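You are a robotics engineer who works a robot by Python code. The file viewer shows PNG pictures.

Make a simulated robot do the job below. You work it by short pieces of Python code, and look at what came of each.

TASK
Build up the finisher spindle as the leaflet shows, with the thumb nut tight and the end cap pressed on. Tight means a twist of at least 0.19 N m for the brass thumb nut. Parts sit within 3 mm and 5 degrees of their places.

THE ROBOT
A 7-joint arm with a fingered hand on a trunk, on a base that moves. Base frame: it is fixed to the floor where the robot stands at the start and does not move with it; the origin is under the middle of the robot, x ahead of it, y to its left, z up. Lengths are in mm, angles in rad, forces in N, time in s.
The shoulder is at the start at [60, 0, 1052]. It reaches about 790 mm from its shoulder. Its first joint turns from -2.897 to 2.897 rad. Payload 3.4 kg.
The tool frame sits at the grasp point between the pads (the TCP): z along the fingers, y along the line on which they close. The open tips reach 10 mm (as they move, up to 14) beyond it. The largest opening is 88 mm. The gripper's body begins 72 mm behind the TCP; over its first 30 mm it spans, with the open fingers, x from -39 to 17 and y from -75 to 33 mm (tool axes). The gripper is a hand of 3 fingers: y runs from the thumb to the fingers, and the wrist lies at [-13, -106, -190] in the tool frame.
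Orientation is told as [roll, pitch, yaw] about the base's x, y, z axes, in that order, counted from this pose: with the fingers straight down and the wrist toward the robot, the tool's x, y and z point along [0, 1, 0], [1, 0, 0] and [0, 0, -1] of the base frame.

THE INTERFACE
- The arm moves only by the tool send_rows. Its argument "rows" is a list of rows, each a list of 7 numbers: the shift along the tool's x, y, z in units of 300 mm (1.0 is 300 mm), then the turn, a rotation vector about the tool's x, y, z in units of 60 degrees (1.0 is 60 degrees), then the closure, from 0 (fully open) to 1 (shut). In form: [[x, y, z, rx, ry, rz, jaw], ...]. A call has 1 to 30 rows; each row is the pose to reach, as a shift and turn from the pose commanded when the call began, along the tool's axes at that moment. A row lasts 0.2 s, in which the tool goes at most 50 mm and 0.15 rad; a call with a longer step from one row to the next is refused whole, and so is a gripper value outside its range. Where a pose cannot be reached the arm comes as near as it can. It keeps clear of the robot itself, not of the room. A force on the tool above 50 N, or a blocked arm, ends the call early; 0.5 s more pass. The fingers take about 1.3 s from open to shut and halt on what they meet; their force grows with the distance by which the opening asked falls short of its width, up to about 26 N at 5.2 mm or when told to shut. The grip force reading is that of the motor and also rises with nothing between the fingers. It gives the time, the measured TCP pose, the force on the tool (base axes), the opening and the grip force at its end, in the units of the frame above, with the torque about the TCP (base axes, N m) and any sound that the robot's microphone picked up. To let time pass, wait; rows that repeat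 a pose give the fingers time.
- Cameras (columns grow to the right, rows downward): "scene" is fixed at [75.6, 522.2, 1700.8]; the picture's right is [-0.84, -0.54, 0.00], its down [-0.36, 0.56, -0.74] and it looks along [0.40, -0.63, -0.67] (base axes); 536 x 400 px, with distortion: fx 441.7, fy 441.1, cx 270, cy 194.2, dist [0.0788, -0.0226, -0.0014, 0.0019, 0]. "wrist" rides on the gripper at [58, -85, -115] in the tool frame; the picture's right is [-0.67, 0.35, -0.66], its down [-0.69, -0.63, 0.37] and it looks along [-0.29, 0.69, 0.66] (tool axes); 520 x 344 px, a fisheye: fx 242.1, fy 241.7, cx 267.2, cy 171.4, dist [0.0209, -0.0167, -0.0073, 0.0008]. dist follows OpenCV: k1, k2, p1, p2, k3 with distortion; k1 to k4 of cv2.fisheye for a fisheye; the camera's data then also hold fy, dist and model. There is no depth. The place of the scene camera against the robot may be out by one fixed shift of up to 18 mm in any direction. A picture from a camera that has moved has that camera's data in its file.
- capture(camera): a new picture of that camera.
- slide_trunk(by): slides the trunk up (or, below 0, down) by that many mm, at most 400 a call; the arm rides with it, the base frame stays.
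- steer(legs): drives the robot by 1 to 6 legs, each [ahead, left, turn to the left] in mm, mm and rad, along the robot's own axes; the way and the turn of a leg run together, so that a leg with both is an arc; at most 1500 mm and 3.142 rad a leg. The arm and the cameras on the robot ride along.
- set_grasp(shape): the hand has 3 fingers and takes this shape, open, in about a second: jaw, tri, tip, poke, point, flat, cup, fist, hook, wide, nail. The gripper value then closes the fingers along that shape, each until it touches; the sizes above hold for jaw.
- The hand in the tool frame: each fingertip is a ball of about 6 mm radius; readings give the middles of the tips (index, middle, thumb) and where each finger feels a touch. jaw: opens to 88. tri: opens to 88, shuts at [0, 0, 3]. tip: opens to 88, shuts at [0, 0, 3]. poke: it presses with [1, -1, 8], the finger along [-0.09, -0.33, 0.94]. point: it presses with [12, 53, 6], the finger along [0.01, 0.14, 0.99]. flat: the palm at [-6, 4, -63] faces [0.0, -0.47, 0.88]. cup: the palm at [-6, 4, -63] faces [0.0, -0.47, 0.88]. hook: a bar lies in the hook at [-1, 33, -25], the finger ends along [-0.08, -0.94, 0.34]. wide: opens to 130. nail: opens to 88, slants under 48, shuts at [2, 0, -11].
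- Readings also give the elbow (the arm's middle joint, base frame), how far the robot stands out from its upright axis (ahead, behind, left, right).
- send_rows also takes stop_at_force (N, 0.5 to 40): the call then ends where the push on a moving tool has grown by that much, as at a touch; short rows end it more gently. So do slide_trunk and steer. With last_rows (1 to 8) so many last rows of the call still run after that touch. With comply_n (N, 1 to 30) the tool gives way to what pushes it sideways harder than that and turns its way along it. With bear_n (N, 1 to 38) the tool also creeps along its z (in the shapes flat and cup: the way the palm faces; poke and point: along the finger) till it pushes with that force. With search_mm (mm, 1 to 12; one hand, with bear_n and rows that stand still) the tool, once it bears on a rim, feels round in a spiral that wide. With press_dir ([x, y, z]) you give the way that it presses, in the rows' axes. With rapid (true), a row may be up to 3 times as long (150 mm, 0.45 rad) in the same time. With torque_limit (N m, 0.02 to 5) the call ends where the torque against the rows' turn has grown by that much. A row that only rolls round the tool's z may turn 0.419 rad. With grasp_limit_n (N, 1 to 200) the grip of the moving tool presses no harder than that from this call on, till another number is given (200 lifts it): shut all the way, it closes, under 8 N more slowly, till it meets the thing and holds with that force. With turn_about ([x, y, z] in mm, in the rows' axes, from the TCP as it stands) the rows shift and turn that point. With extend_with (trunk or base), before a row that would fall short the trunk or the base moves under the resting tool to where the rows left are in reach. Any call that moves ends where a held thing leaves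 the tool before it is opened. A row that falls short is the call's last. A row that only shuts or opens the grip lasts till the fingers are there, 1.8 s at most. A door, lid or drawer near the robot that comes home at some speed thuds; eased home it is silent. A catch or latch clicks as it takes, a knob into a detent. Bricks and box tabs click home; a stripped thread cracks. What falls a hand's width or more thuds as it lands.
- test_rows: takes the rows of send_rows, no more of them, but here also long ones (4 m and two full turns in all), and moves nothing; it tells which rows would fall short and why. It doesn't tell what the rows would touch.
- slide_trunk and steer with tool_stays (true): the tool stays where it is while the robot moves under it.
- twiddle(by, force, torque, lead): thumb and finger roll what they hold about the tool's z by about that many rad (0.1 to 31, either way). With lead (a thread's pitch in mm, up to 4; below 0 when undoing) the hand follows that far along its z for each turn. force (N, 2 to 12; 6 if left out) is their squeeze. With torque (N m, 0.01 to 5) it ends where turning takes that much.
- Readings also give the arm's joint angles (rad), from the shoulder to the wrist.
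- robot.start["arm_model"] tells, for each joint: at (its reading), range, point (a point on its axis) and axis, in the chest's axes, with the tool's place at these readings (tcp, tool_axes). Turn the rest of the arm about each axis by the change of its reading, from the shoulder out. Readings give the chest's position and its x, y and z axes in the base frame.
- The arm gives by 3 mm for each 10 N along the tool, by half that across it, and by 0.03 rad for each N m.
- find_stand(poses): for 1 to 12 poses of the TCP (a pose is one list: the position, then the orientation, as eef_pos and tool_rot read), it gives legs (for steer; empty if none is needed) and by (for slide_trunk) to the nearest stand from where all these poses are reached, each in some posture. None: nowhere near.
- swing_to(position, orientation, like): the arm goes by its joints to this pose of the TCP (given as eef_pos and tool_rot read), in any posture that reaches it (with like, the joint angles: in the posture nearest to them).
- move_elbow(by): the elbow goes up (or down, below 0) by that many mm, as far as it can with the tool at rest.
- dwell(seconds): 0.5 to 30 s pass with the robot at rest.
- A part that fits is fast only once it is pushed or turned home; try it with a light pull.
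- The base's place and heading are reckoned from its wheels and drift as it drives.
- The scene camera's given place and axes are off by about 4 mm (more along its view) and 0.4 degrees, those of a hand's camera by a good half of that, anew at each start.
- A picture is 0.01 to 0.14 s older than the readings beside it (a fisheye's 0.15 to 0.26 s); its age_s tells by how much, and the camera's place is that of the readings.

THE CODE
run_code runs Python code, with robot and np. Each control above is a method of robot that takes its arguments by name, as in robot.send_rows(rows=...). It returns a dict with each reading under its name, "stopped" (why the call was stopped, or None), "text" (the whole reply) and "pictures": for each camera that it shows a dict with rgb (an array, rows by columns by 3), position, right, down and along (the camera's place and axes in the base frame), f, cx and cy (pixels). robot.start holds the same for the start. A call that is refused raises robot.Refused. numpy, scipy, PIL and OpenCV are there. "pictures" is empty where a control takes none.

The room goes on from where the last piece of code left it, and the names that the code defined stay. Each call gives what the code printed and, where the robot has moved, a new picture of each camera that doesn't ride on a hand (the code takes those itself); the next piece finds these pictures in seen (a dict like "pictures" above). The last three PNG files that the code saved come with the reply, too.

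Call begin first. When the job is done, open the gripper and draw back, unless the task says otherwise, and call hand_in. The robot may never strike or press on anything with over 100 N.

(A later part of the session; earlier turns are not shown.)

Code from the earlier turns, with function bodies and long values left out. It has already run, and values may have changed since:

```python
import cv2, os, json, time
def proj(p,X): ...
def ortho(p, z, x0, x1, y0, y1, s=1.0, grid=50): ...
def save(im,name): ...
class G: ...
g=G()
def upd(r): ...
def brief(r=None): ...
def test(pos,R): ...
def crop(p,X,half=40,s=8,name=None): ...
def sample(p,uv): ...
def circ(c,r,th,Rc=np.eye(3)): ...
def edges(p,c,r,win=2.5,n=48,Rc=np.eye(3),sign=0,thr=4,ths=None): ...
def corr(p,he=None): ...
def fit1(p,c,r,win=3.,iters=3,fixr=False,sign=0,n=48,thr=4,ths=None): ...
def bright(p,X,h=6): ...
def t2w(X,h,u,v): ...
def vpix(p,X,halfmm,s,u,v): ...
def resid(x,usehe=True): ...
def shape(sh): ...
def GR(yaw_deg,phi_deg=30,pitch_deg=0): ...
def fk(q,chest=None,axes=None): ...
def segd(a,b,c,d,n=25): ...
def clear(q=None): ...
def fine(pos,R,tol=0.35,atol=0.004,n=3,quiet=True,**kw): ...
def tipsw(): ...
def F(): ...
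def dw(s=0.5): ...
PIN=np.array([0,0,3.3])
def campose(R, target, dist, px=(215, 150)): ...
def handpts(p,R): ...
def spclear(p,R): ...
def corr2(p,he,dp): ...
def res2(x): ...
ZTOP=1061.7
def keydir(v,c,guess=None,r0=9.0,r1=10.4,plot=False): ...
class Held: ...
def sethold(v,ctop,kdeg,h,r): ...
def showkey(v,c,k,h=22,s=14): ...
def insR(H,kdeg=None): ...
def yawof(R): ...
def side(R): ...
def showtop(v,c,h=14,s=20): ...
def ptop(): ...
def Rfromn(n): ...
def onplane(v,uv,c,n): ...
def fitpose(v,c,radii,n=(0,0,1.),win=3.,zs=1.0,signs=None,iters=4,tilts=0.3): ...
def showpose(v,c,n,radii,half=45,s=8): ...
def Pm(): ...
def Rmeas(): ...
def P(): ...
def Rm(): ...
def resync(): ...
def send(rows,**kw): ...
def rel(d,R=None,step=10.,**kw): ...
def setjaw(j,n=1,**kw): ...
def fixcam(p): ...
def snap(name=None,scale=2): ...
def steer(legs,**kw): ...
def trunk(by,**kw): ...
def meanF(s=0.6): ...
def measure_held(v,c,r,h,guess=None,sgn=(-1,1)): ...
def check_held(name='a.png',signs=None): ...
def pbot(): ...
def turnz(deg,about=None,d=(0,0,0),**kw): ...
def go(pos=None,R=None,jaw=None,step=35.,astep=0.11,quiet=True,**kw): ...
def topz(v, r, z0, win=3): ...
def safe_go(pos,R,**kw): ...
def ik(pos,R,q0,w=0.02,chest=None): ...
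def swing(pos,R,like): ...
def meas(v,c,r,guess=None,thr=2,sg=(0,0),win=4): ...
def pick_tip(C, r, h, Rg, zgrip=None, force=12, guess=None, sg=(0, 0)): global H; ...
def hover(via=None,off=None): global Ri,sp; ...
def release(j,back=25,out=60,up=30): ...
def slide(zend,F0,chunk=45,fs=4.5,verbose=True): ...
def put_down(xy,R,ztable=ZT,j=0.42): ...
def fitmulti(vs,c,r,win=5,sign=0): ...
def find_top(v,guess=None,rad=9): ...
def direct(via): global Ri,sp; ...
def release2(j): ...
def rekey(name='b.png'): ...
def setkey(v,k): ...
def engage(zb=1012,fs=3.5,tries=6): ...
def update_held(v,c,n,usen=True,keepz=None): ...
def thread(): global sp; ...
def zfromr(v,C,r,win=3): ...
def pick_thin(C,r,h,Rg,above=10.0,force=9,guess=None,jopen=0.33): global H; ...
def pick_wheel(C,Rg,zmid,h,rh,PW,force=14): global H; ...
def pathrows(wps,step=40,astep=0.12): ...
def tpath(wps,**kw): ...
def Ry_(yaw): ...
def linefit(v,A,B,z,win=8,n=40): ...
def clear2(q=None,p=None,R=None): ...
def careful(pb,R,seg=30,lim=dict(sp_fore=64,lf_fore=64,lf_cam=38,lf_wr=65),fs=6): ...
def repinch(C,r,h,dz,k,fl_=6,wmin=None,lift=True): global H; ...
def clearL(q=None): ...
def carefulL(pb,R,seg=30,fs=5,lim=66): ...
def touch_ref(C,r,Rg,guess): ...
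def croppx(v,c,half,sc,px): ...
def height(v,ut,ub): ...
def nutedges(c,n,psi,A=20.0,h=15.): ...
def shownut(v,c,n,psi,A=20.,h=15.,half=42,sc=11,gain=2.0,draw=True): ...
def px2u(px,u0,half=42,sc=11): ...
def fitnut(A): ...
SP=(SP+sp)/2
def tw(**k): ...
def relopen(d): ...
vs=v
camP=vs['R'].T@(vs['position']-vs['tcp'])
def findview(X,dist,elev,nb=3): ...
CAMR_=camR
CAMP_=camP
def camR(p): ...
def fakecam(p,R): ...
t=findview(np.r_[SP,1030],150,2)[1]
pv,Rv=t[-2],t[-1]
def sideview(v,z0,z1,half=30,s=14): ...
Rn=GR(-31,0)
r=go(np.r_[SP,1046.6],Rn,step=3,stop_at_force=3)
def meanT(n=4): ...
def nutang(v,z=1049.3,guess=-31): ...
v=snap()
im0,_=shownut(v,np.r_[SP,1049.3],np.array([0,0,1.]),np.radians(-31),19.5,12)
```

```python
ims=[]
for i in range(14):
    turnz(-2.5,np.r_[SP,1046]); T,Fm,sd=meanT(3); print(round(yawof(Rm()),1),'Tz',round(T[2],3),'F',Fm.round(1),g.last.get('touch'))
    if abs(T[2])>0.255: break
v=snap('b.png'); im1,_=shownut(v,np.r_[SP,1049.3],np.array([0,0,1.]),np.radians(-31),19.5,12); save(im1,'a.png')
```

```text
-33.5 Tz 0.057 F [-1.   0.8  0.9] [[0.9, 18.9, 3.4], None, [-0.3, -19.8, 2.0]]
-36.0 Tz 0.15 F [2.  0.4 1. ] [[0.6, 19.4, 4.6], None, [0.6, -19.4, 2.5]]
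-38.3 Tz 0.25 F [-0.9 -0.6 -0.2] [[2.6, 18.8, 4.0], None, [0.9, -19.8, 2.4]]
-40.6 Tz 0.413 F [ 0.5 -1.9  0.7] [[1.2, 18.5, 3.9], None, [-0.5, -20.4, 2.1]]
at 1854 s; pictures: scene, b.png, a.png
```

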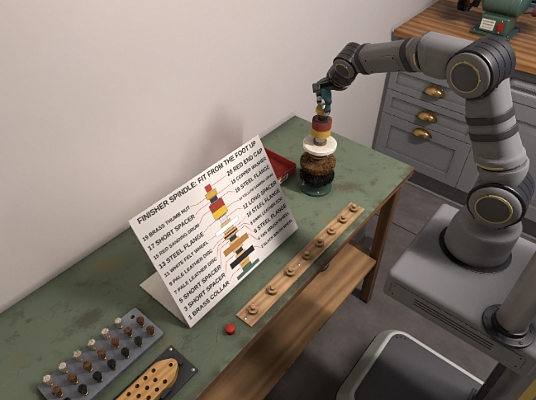

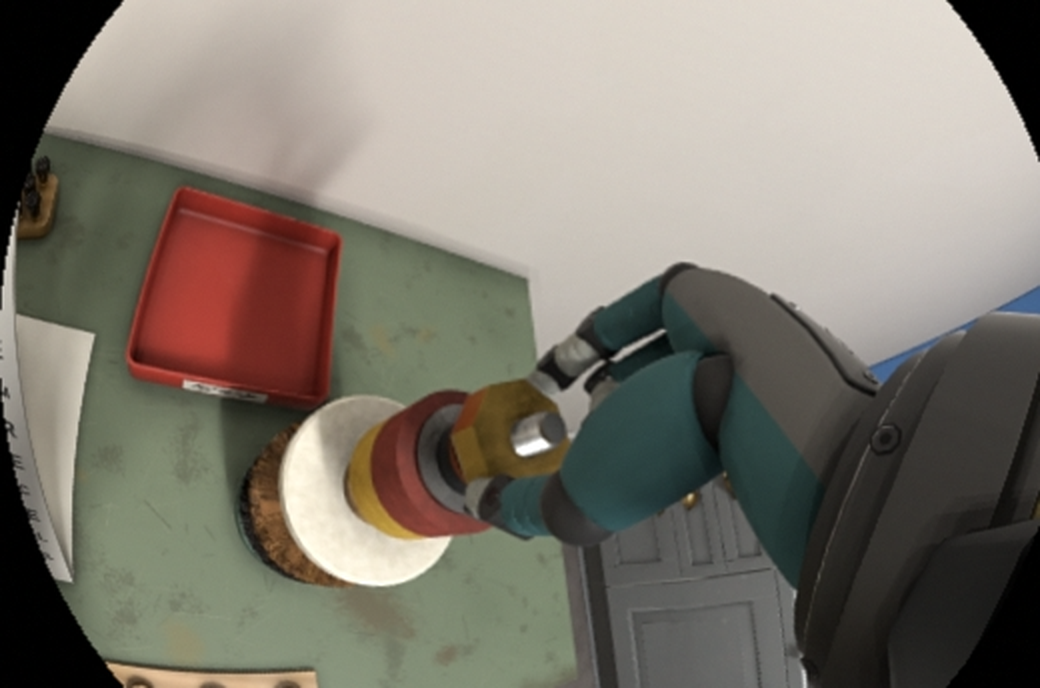

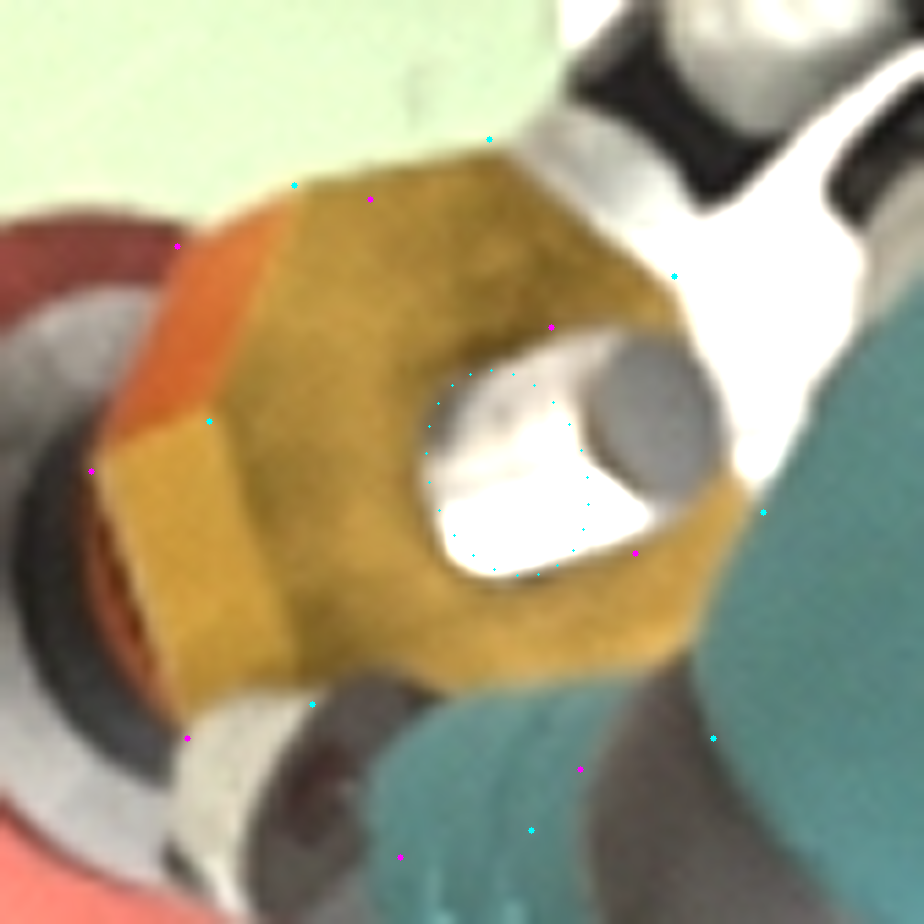

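```python
print(g.last['text'].split('chest axes')[1])
turnz(4,np.r_[SP,1046]); T,Fm,sd=meanT(2); print(round(yawof(Rm()),1),T)
setjaw(0.3,2); print(meanT(2),g.last['text'].split('chest axes')[1])
go(np.r_[SP,1046.6],GR(-31,0)); dw(); v=snap(); im2,_=shownut(v,np.r_[SP,1049.3],np.array([0,0,1.]),np.radians(-31),19.5,12); save(np.hstack([im0,im2])[100:850],'a.png')
rel([0,0,45],step=12)
```

```text
: [[0.9977, -0.068, 0.0001], [0.068, 0.9977, -0.0002], [-0.0001, 0.0002, 1.0]]
-36.5 [-0.01 -0.01  0.41]
(array([ 0.03, -0.01,  0.  ]), array([-0.2 , -0.3 , -0.65]), np.float64(0.0)) : [[0.9977, -0.068, 0.0002], [0.068, 0.9977, -0.0004], [-0.0002, 0.0004, 1.0]]
at 1861 s; pictures: scene, a.png
```

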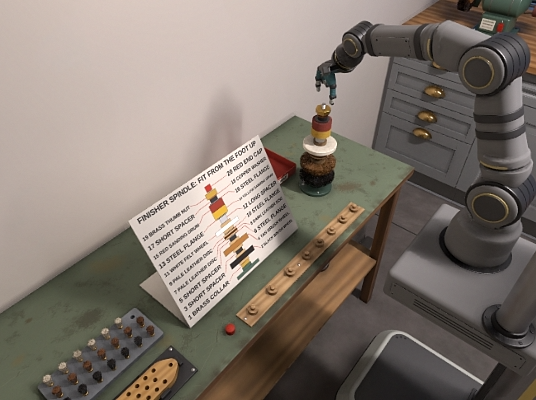

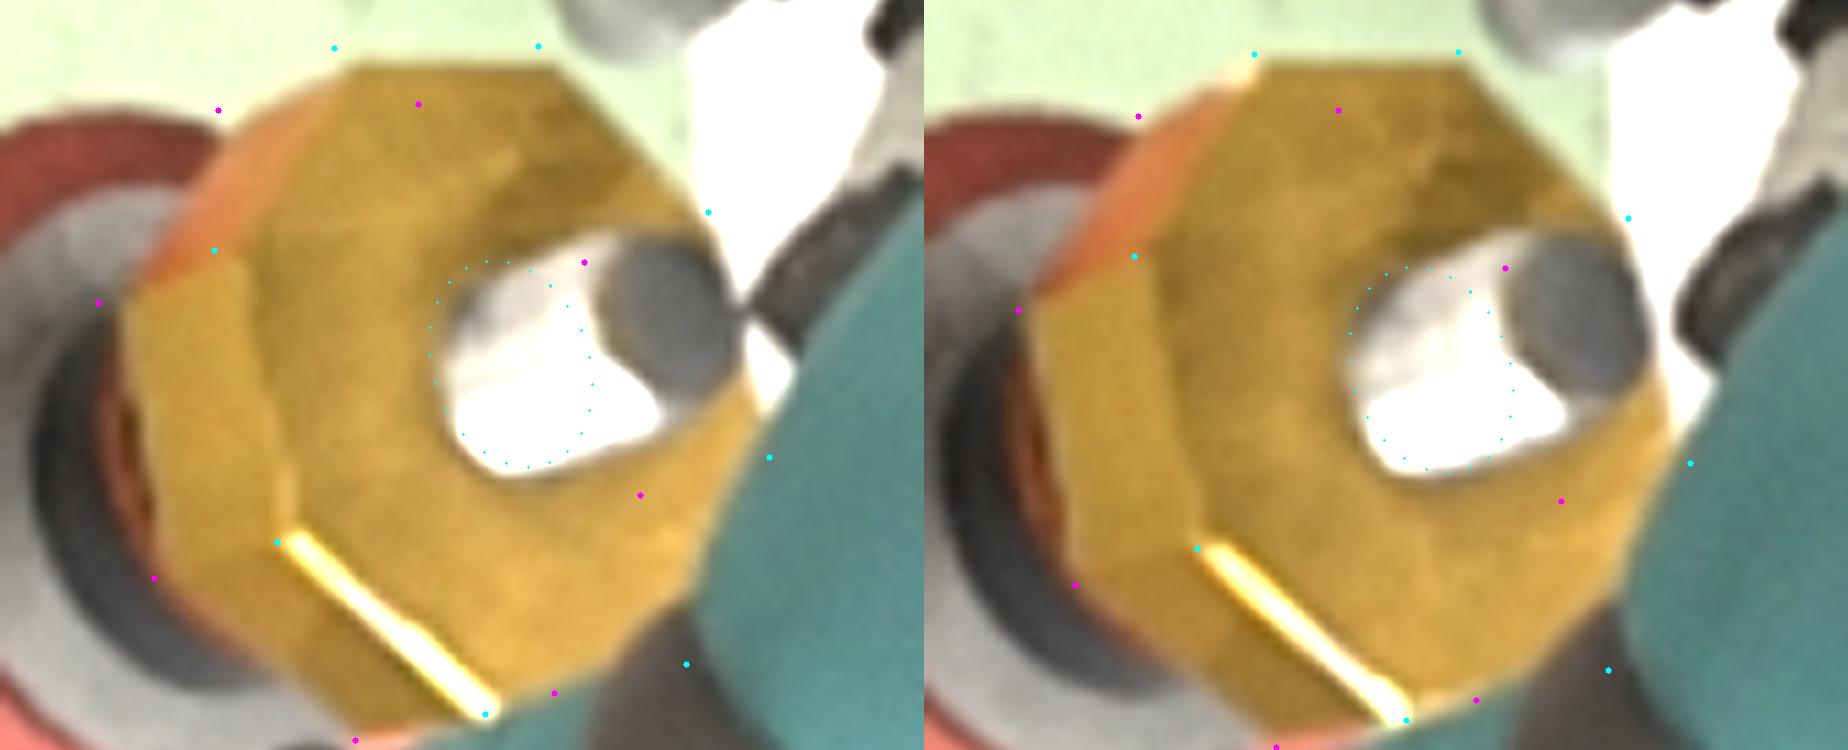

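```python
Rg=GR(25,0); setjaw(0.5,1)
print(tpath([([450,-300,1120],GR(0,0)),([430,0,1000],Rg),([435,105,815],Rg),([441,114,768],Rg)]))
safe_go([450,-300,1120],GR(0,0)); safe_go([430,0,1000],Rg); print(g.last['joint angles'])
safe_go([435,102,815],Rg); dw(); print(g.last['joint angles'],g.last['elbow']); v=snap('a.png')
o=fit1(v,np.array([441,116,774.]),10.8,7,fixr=True); o=fit1(v,o[0],10.8,1.5); print(o[0],o[1],o[3]); C=o[0]
save(ortho(v,774,C[0]-30,C[0]+30,C[1]-30,C[1]+30,10,10),'b.png')
```

```text
every row is in reach
[-0.456, 0.264, 0.342, 1.943, -0.675, 0.393, 0.815]
[-1.0, 0.923, -0.079, 1.56, -1.257, 0.225, 1.655] [194.0, -110.5, 1230.7]
[440.52 114.03 774.  ] 10.786063225584487 0.9791666666666666
at 1870 s; pictures: scene, a.png, b.png
```

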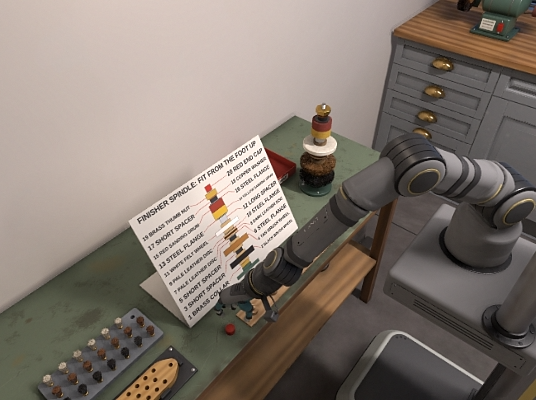

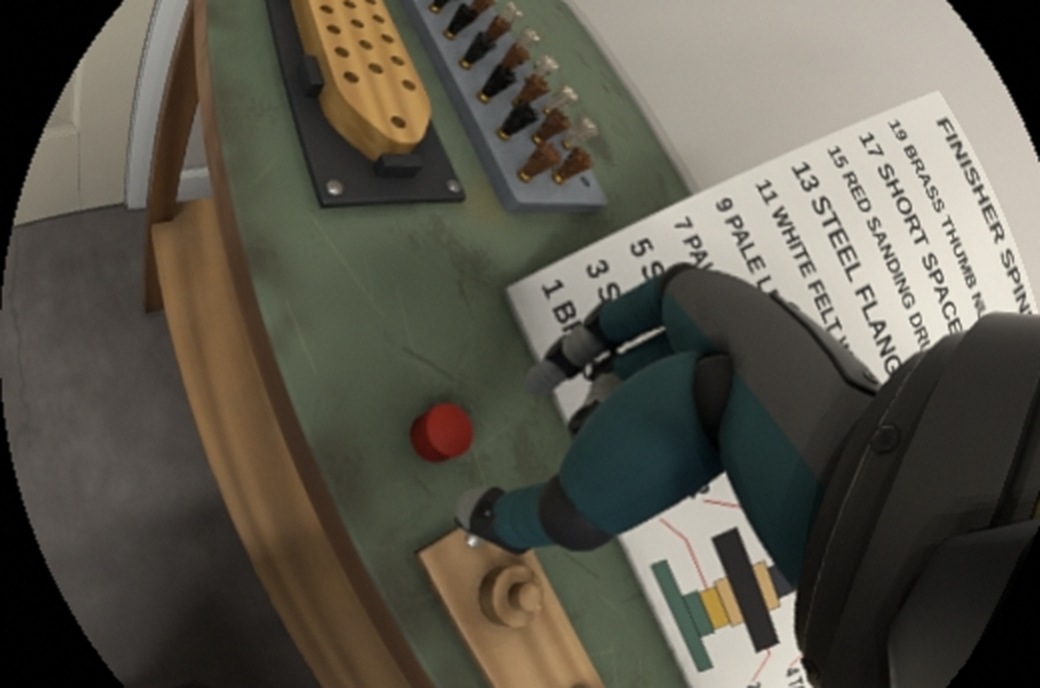

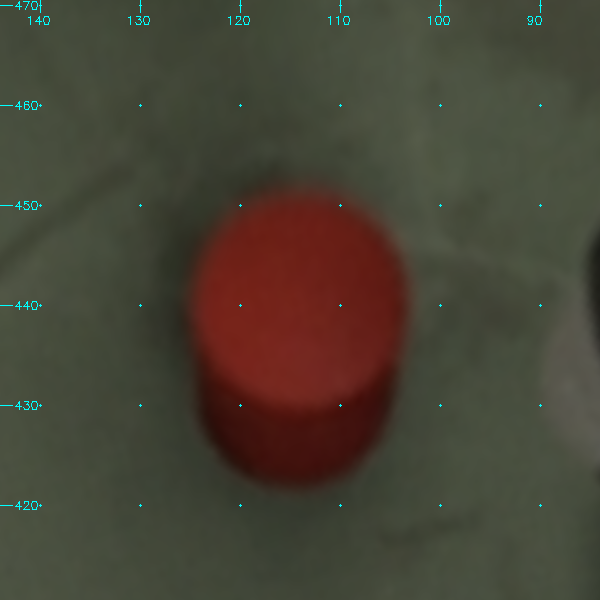

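```python
r=safe_go(C+[0,0,5]-Rg@PIN,Rg,step=6,stop_at_force=3); assert not r['stopped']
r=rel([0,0,-16],step=1.2,stop_at_force=2.5); zt=(P()+Rm()@PIN)[2]; f=meanF(); print('touch',zt,f,g.last.get('touch')); rel([0,0,5],step=2.5); rel([0,0,-2.8],step=1.5); dw()
C[2]=zt+0.3*f[2]-6.3+14.5; print('cap top in these readings',C[2])
v=snap(); o=fit1(v,C,10.8,3,fixr=True); o=fit1(v,o[0],10.8,1.5); d=o[0]-(P()+Rm()@PIN); print(o[0],o[1],o[3],'off',d); d[2]=0
if np.linalg.norm(d)>0.6: rel(d)
setjaw(1.0,2,grasp_limit_n=12); r_=dw(); brief(); print(r_['fingertips'],r_.get('touch'),r_['joint angles'])
v=snap('a.png'); o=fit1(v,o[0],10.8,3,fixr=True); o=fit1(v,o[0],10.8,1.2); print(o[0],o[1],o[3]); C=o[0]; vgrip=v
H=sethold(v,C,25,14.5,10.8); save(ortho(v,C[2],C[0]-30,C[0]+30,C[1]-30,C[1]+30,10,10),'b.png')
```

```text
[stop] [440.7, 113.6, 770.7] [-0.2, -0.2, 1.3] stopped in row 14: the force on the tool changed by as much as was asked; t
touch 767.4000041535447 [ 0.1 -0.9  1.1] [[1.4, 31.1, 10.0], None, None]
cap top in these readings 775.9300041535448
[439.45 114.52 775.93] 10.603293731721593 0.9375 off [-1.26  1.06  6.83]
t 1881.5 pos [439.5, 114.7, 772.7] rot [0.003, 0.002, 0.438] F [-0.7, -0.2, -0.3] T [0.0, 0.01, 0.02] w 17.6 gf 12.2 stop None
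[[1.2, 13.6, 3.2], [-6.5, -4.1, -48.1], [0.1, -15.1, 2.3]] [[1.7, 10.2, 1.7], None, [-0.1, -11.3, 1.9]] [-1.042, 1.082, -0.131, 1.431, -1.271, 0.185, 1.723]
[438.15 113.86 775.93] 10.383095409157335 0.7708333333333334
held top [-0.05 -1.49 -3.5 ] up [ 0. -0. -1.] key [-0.  1. -0.]
at 1882 s; pictures: scene, a.png, b.png
```

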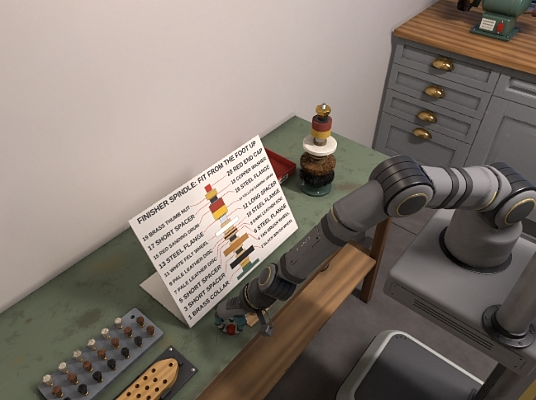

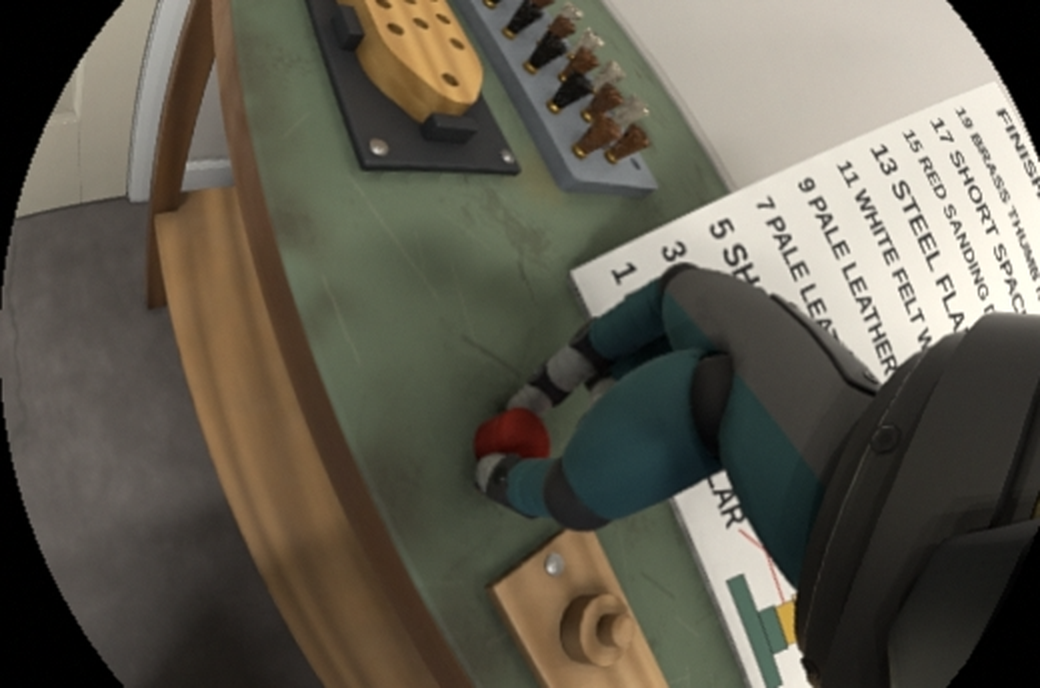

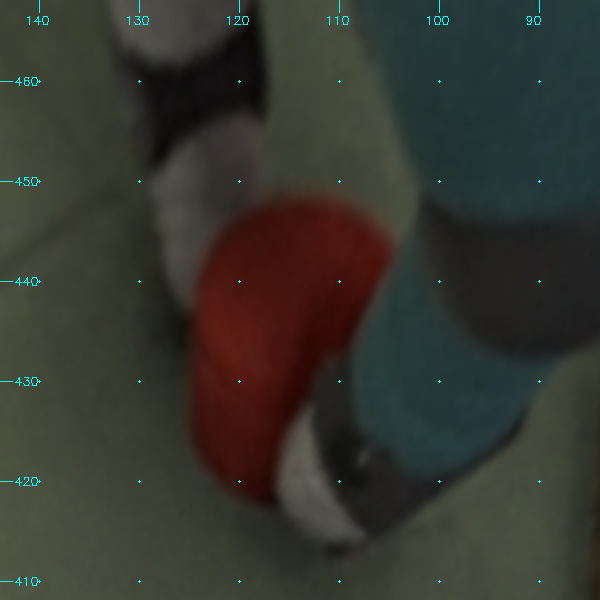

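```python
rel([0,0,25],step=6); dw(); print(g.last['width'],g.last.get('touch'))
Ri=GR(-20,0)
print(tpath([([430,40,950],Rg),([450,-200,1120],GR(0,0)),(np.r_[SP,1100],Ri),(np.r_[SP,1055],Ri)]))
safe_go([430,40,950],Rg,step=25); safe_go([450,-200,1120],GR(0,0)); print(g.last['joint angles'])
safe_go(np.r_[SP,1105]-side(Ri)*30,Ri,step=25); safe_go(np.r_[SP,1085]-side(Ri)*30,Ri,step=10); dw(); print(g.last['joint angles'],g.last['width'],g.last.get('touch'))
v=snap('a.png'); sp=find_top(v,rad=5); c0=ptop(); o=fit1(v,c0,10.5,2.0,fixr=True); o=fit1(v,o[0],10.5,1.0); print('cap',v['R'].T@(o[0]-v['tcp']),o[1],o[3])
def showcap(v,c,r=10.5,h=14.5,half=30,sc=14,gain=1.6):
    u0=np.round(proj(v,c)).astype(int)-[4,-3]; im=v['rgb'][u0[1]-half:u0[1]+half,u0[0]-half:u0[0]+half].astype(np.float32)
    im=np.clip(cv2.resize(im,None,fx=sc,fy=sc,interpolation=cv2.INTER_CUBIC)*gain,0,255).astype(np.uint8).copy()
    f=lambda X:tuple(np.round((proj(v,X)-u0+half+0.5)*sc-0.5).astype(int))
    for a in np.linspace(0,6.28,36):
        e=np.array([np.cos(a),np.sin(a),0]); cv2.circle(im,f(c+r*e),2,(0,255,255),-1); cv2.circle(im,f(c+r*e-[0,0,h]),2,(255,255,0),-1)
    return im
save(np.hstack([showcap(v,o[0]),cv2.resize(showtop(v,np.r_[sp,ZTOP]),(840,840))]),'b.png')
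```

```text
17.4 [[-0.1, 9.9, 2.1], None, [0.2, -10.8, 1.3]]
every row is in reach
[-0.22, -0.175, 0.112, 2.023, -0.232, 0.675, 0.407]
[0.126, 0.276, -0.237, 1.627, 0.159, 0.607, -0.154] 15.8 [[1.9, 10.1, 3.1], None, [1.2, -11.1, 2.4]]
spindle [ 548.45 -448.24 1061.7 ] 0.71 score 2.31
cap [ 0.37 -1.96 -3.5 ] 10.944685708811122 0.9375
at 1892 s; pictures: scene, a.png, b.png
```

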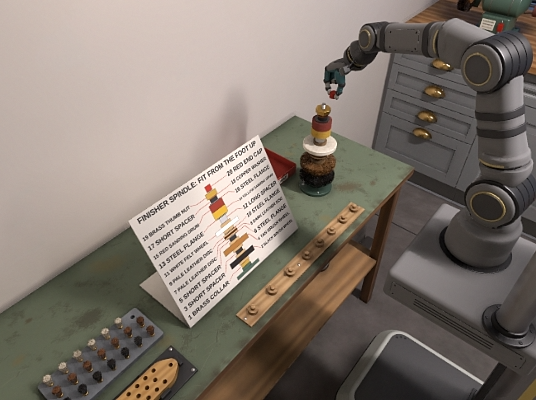

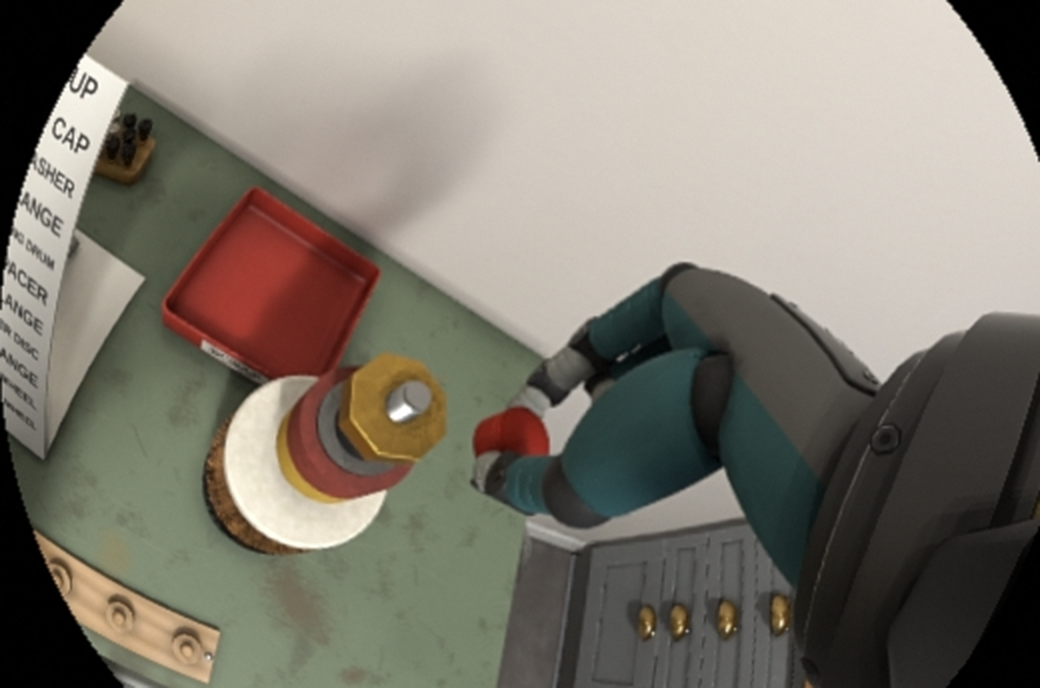

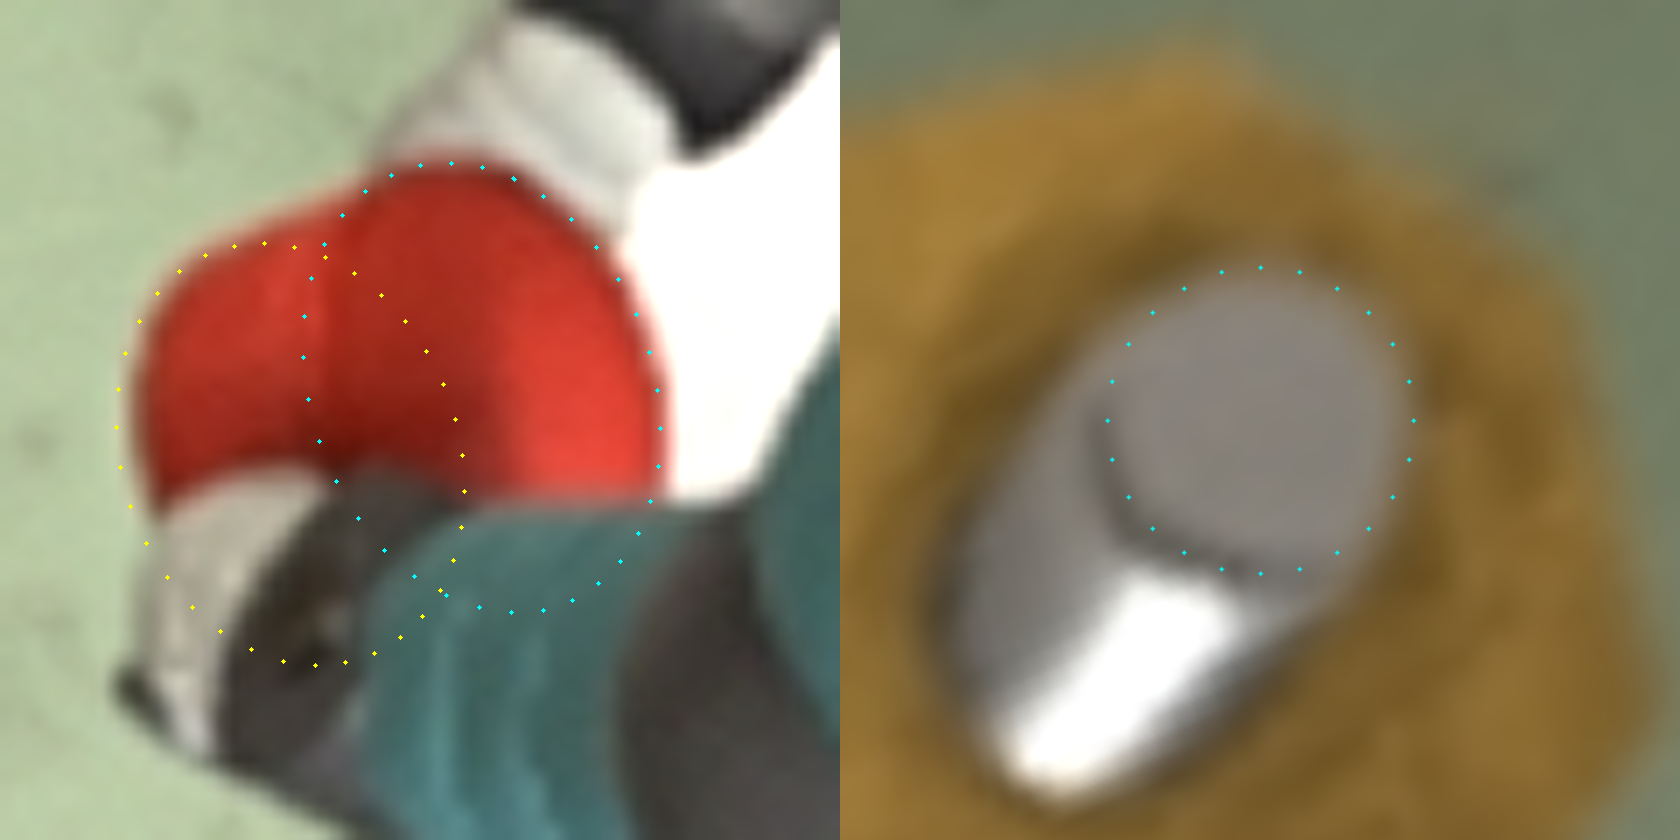

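```python
H.top=np.array([0.2,-1.3,-3.3]); H.h=14.0; sp=np.array([548.2,-447.9])
go(np.r_[sp,ZTOP+H.h+8]-Ri@H.top,Ri,step=8); go(np.r_[sp,ZTOP+H.h+3]-Ri@H.top,Ri,step=3,stop_at_force=3); F0=meanF(1.0)
r=rel([0,0,-15],step=0.7,stop_at_force=2.0); f=meanF(1.0); print(F0,f,'cap bottom',pbot(),g.last.get('touch'),r['text'].split('chest axes')[1].split('\n')[1:])
v=snap('a.png'); save(showcap(v,ptop(),10.6,14,half=42,sc=11),'b.png')
```

```text
[stop] [548.1, -448.6, 1066.5] [-1.3, 0.7, 1.1] stopped in row 16: the force on the tool changed by as much as was asked; t
[-0.1 -0.2 -0.1] [-1.1  1.3  0.8] cap bottom [ 547.89 -448.11 1055.8 ] [[1.9, 9.5, 2.7], None, [1.3, -10.5, 1.6]] ["stopped in row 16: the force on the tool changed by as much as was asked; the commanded pose now lies on the row's line, as far along as the tool got"]
at 1900 s; pictures: scene, a.png, b.png
```

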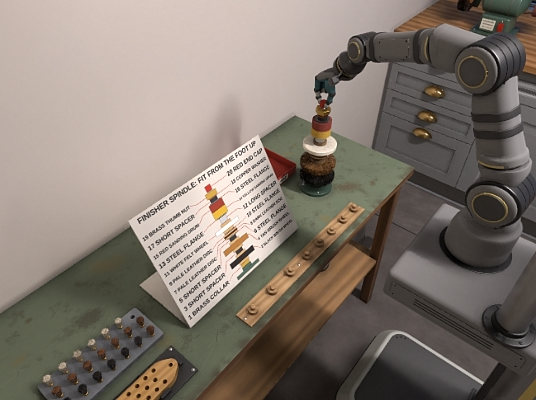

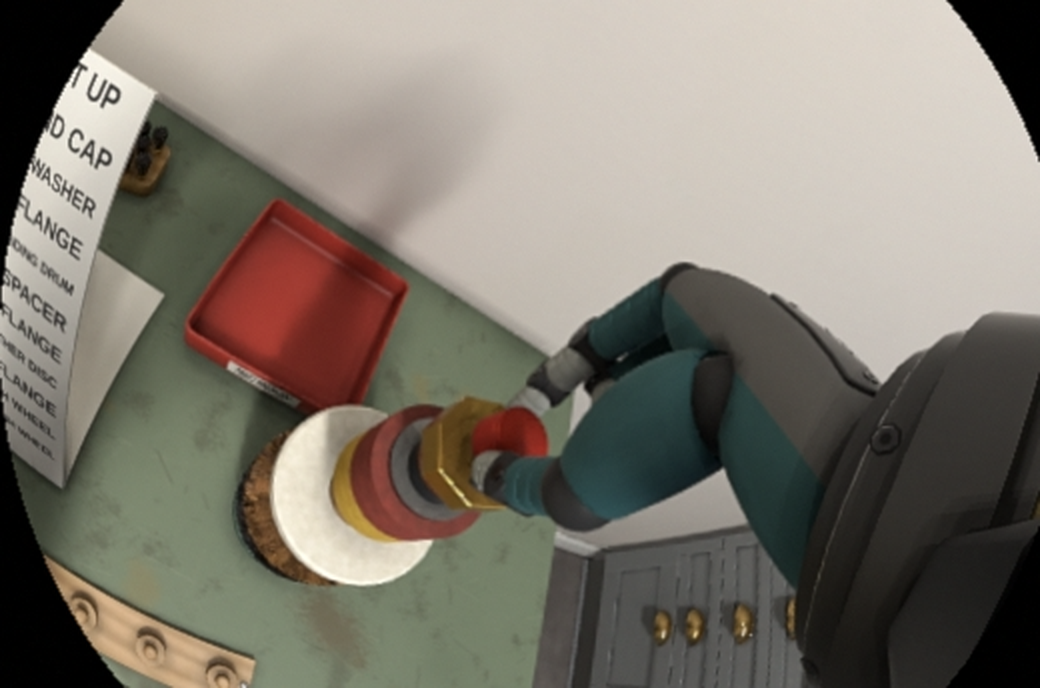

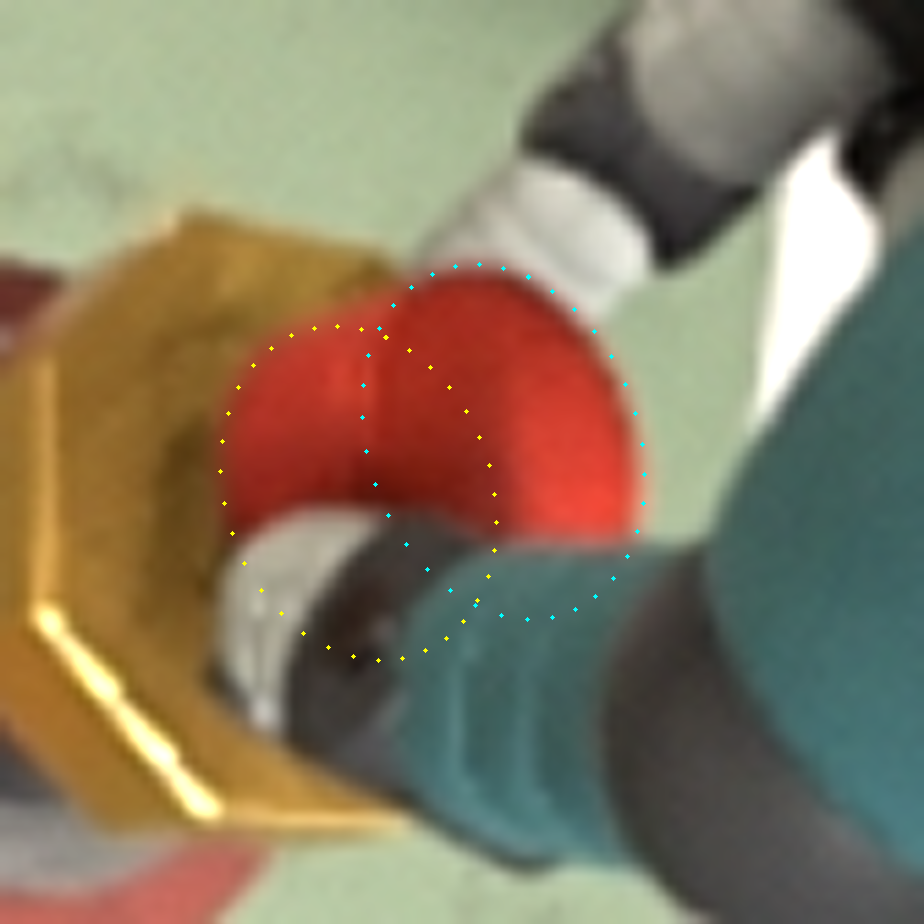

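```python
def extra(r): return [l for l in r['text'].split('chest axes')[1].split('\n')[1:] if l]
rel([-0.3,0.4,0])
for i in range(10):
    r=rel([0,0,-1.0],step=0.5); e=extra(r); f=meanF(0.5); e+=extra(g.last); print(round(pbot()[2],1),round(Pm()[2],1),f,g.last['width'],g.last.get('touch'),e)
    if f[2]>9 or pbot()[2]<1047.5: break
    if np.linalg.norm(f[:2])>1.5: rel(np.r_[np.clip(f[:2]*0.2,-0.5,0.5),0])
v=snap('a.png'); save(showcap(v,ptop(),10.6,14,half=42,sc=11),'b.png')
```

```text
1054.7 1064.9 [-0.1  1.3  0.7] 17.1 [[1.7, 9.1, 2.3], None, [0.2, -11.9, 2.2]] []
1053.5 1062.5 [0.1 0.4 0.6] 17.1 [[0.3, 9.1, 2.4], None, [0.2, -11.8, 1.9]] []
1052.4 1062.7 [0.1 1.5 1.7] 16.4 [[-0.1, 8.3, 1.9], None, [-0.7, -13.0, 2.6]] []
1051.4 1062.4 [-1.1  1.2  2.8] 16.2 [[0.6, 8.0, 1.5], None, [-0.2, -12.7, 2.1]] []
1050.5 1061.6 [-0.4  0.6  4.4] 16.8 [[0.0, 8.9, 2.8], None, [0.3, -12.3, 2.0]] []
1049.7 1061.3 [-0.4  0.9  5.6] 17.2 [[-0.1, 9.0, 2.1], None, [-0.2, -11.8, 1.6]] []
1048.9 1061.1 [-0.2  1.6  6.8] 17.3 [[0.7, 9.3, 2.3], None, [0.2, -12.3, 1.9]] []
1048.4 1060.2 [ 0.  -0.5  7.5] 17.8 [[0.2, 8.6, 1.9], None, [-0.4, -11.8, 1.8]] []
1047.6 1059.8 [-1.7  1.1  9.9] 18.8 [[0.2, 8.4, 2.1], None, [1.1, -11.7, 2.4]] ['heard: snap']
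at 1914 s; pictures: scene, a.png, b.png
```

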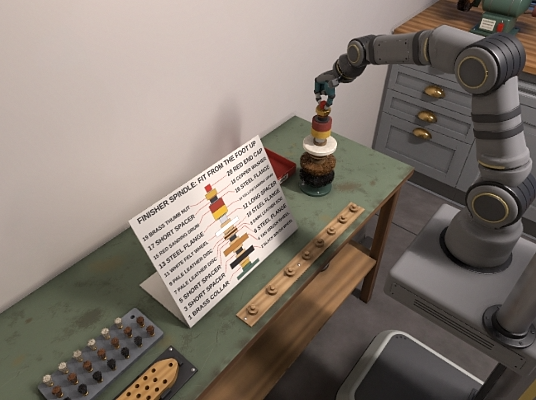

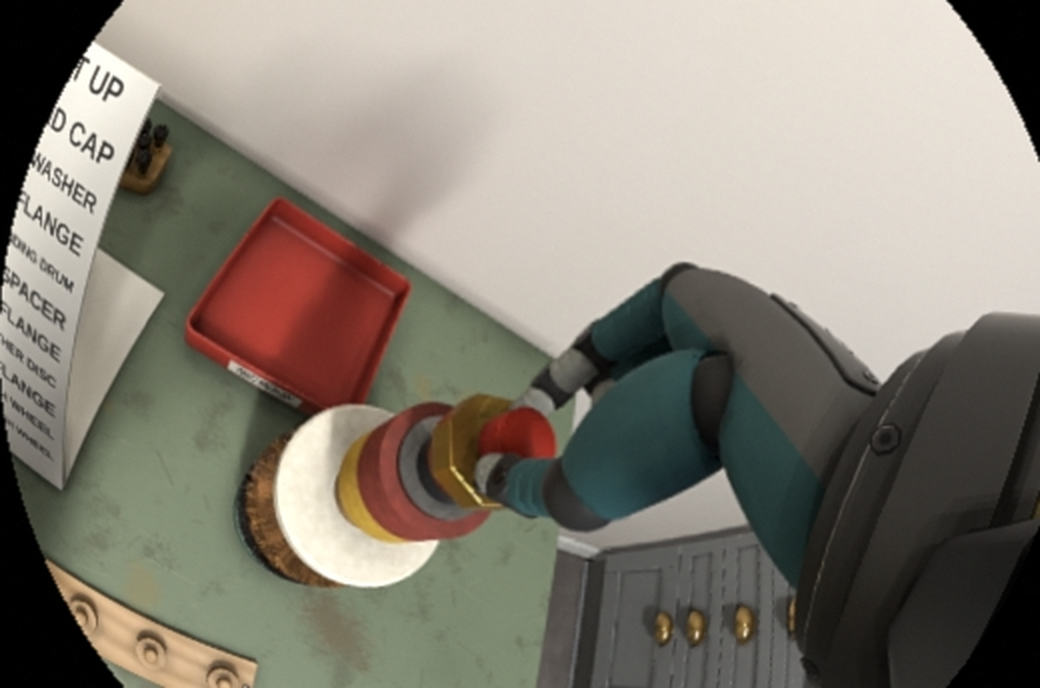

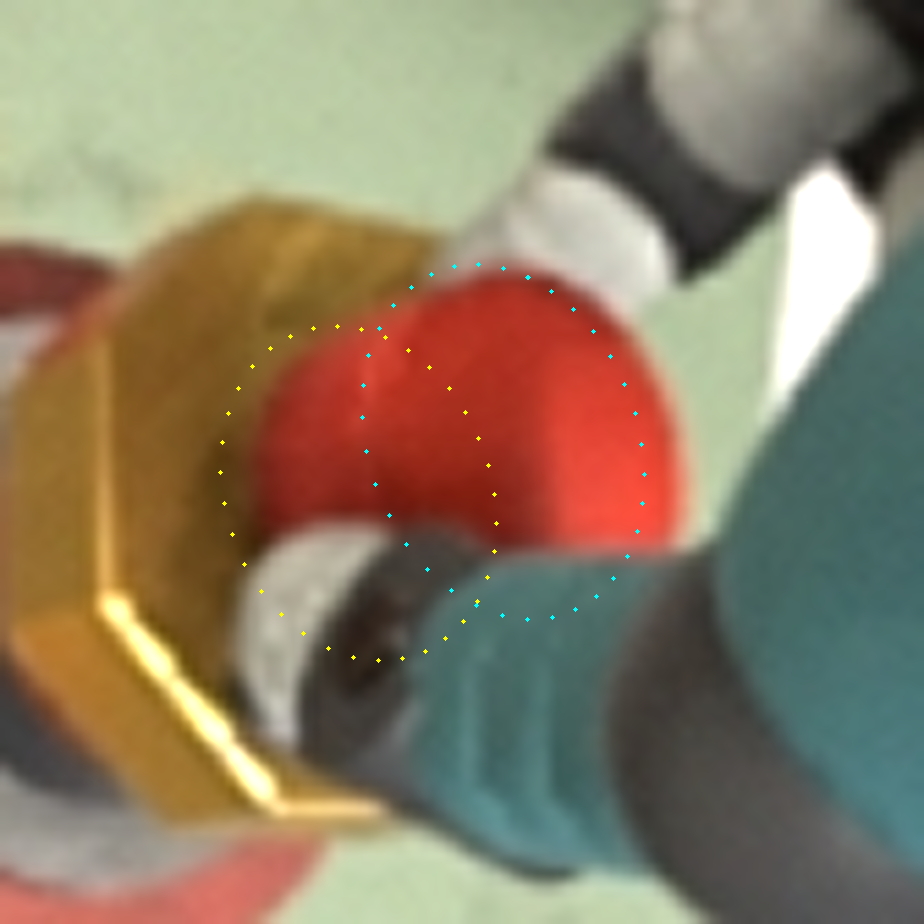

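```python
for i in range(12):
    r=rel([0,0,0.7],step=0.7); e=extra(r); f=meanF(0.6); e+=extra(g.last); print(round(Pm()[2],1),f,e)
    if f[2]<-1.3: break
rel([0,0,-0.7]); setjaw(0.5,2); print(meanF(),extra(g.last),g.last.get('touch'))
rel([0,0,35],step=10)
safe_go([480,-520,1090],GR(-20,5)); pv=np.array([505,-563,985.]); careful([480,-560,990],Rv,fs=3,seg=60); careful([525,-556,988],Rv,fs=3); dw(); v=snap('b.png'); print(v['position'])
save(sideview(v,1005,1072),'a.png')
```

```text
1060.0 [-0.3  1.3  8.7] []
1060.1 [-0.6  1.3  8. ] []
1060.3 [-1.2  1.8  6.9] []
1060.6 [-0.8  2.   5.6] []
1061.2 [-1.3  1.4  4.3] []
1061.4 [-0.6  1.   2.1] []
1061.5 [-0.8  0.5  2.9] []
1061.5 [-0.7  0.6  0.8] []
1061.6 [-1.1  2.1 -0.2] []
1061.9 [-1.5  1.6 -1.7] []
[-0.6  0.6  1.1] [] None
[ 480. -560.  990.] {'sp_fore': 293, 'sp_wr': 190, 'sp_cam': 207, 'lf_fore': 462, 'lf_wr': 373, 'lf_cam': 357} [ 157. -412. 1311.]
[ 525. -556.  988.] {'sp_fore': 252, 'sp_wr': 156, 'sp_cam': 162, 'lf_fore': 430, 'lf_wr': 347, 'lf_cam': 325} [ 176. -416. 1299.]
[ 392.97 -502.81 1056.41]
at 1941 s; pictures: scene, b.png, a.png
```

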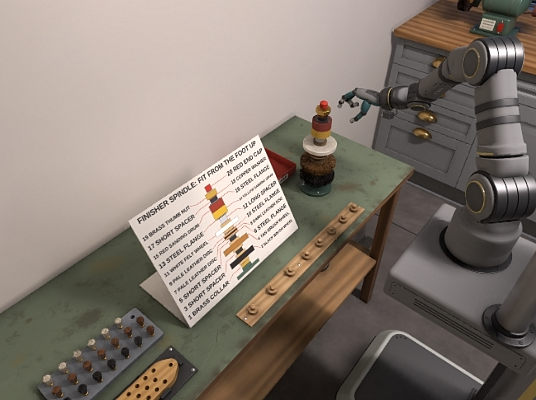

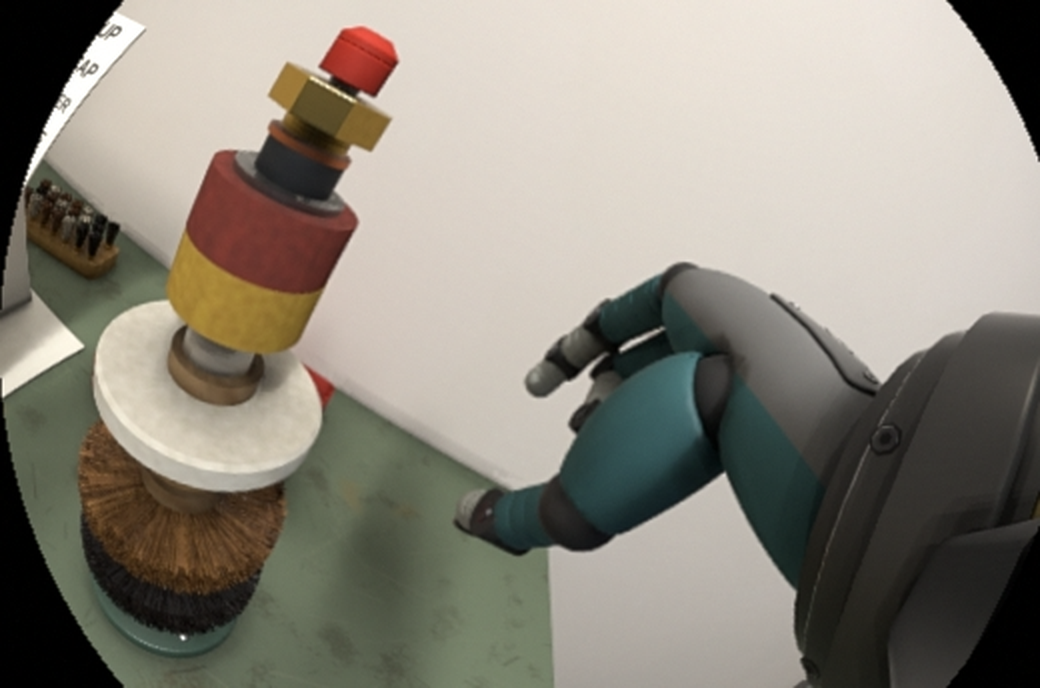

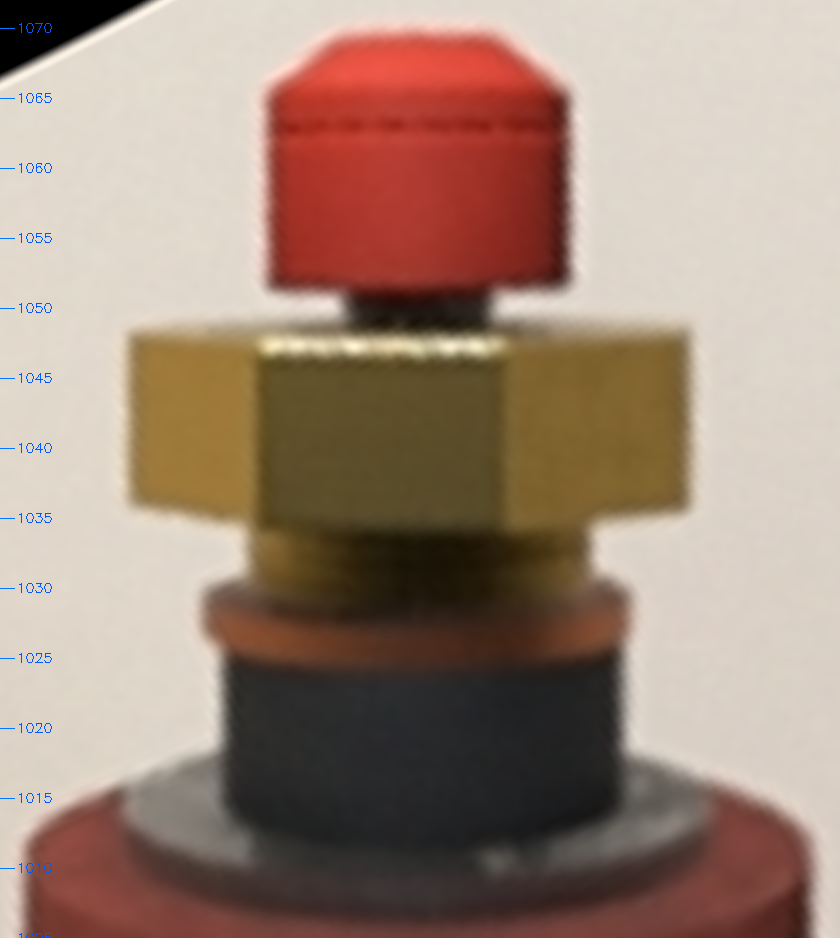

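```python
imb=sideview(v,1005,1072); pside=P().copy()
careful([480,-560,1000],Rv,fs=3,seg=60); safe_go([480,-520,1110],GR(-20,0))
shape('poke'); print(g.last['fingertips'],g.jaw)
Rk=GR(-20,0); PK=np.array([1,-1,8.]); ctr=np.array([548.0,-447.8])
safe_go(np.r_[ctr,1105]-Rk@PK,Rk); go(np.r_[ctr,1078]-Rk@PK,Rk,step=8,stop_at_force=3); dw(); print(g.last['fingertips']); v=snap('a.png')
im=crop(v,np.r_[ctr,1072],40,10); save(im,'b.png')
```

```text
[ 480. -560. 1000.] {'sp_fore': 295, 'sp_wr': 190, 'sp_cam': 208, 'lf_fore': 465, 'lf_wr': 375, 'lf_cam': 361} [ 153. -407. 1316.]
[[1.9, 3.9, 4.3], [-8.0, -3.1, -37.0], [9.2, 0.5, -31.0]] 0.0
[[2.0, -1.6, 1.4], [-8.3, -2.5, -39.8], [4.1, -3.7, -33.9]]
at 1950 s; pictures: scene, a.png, b.png
```

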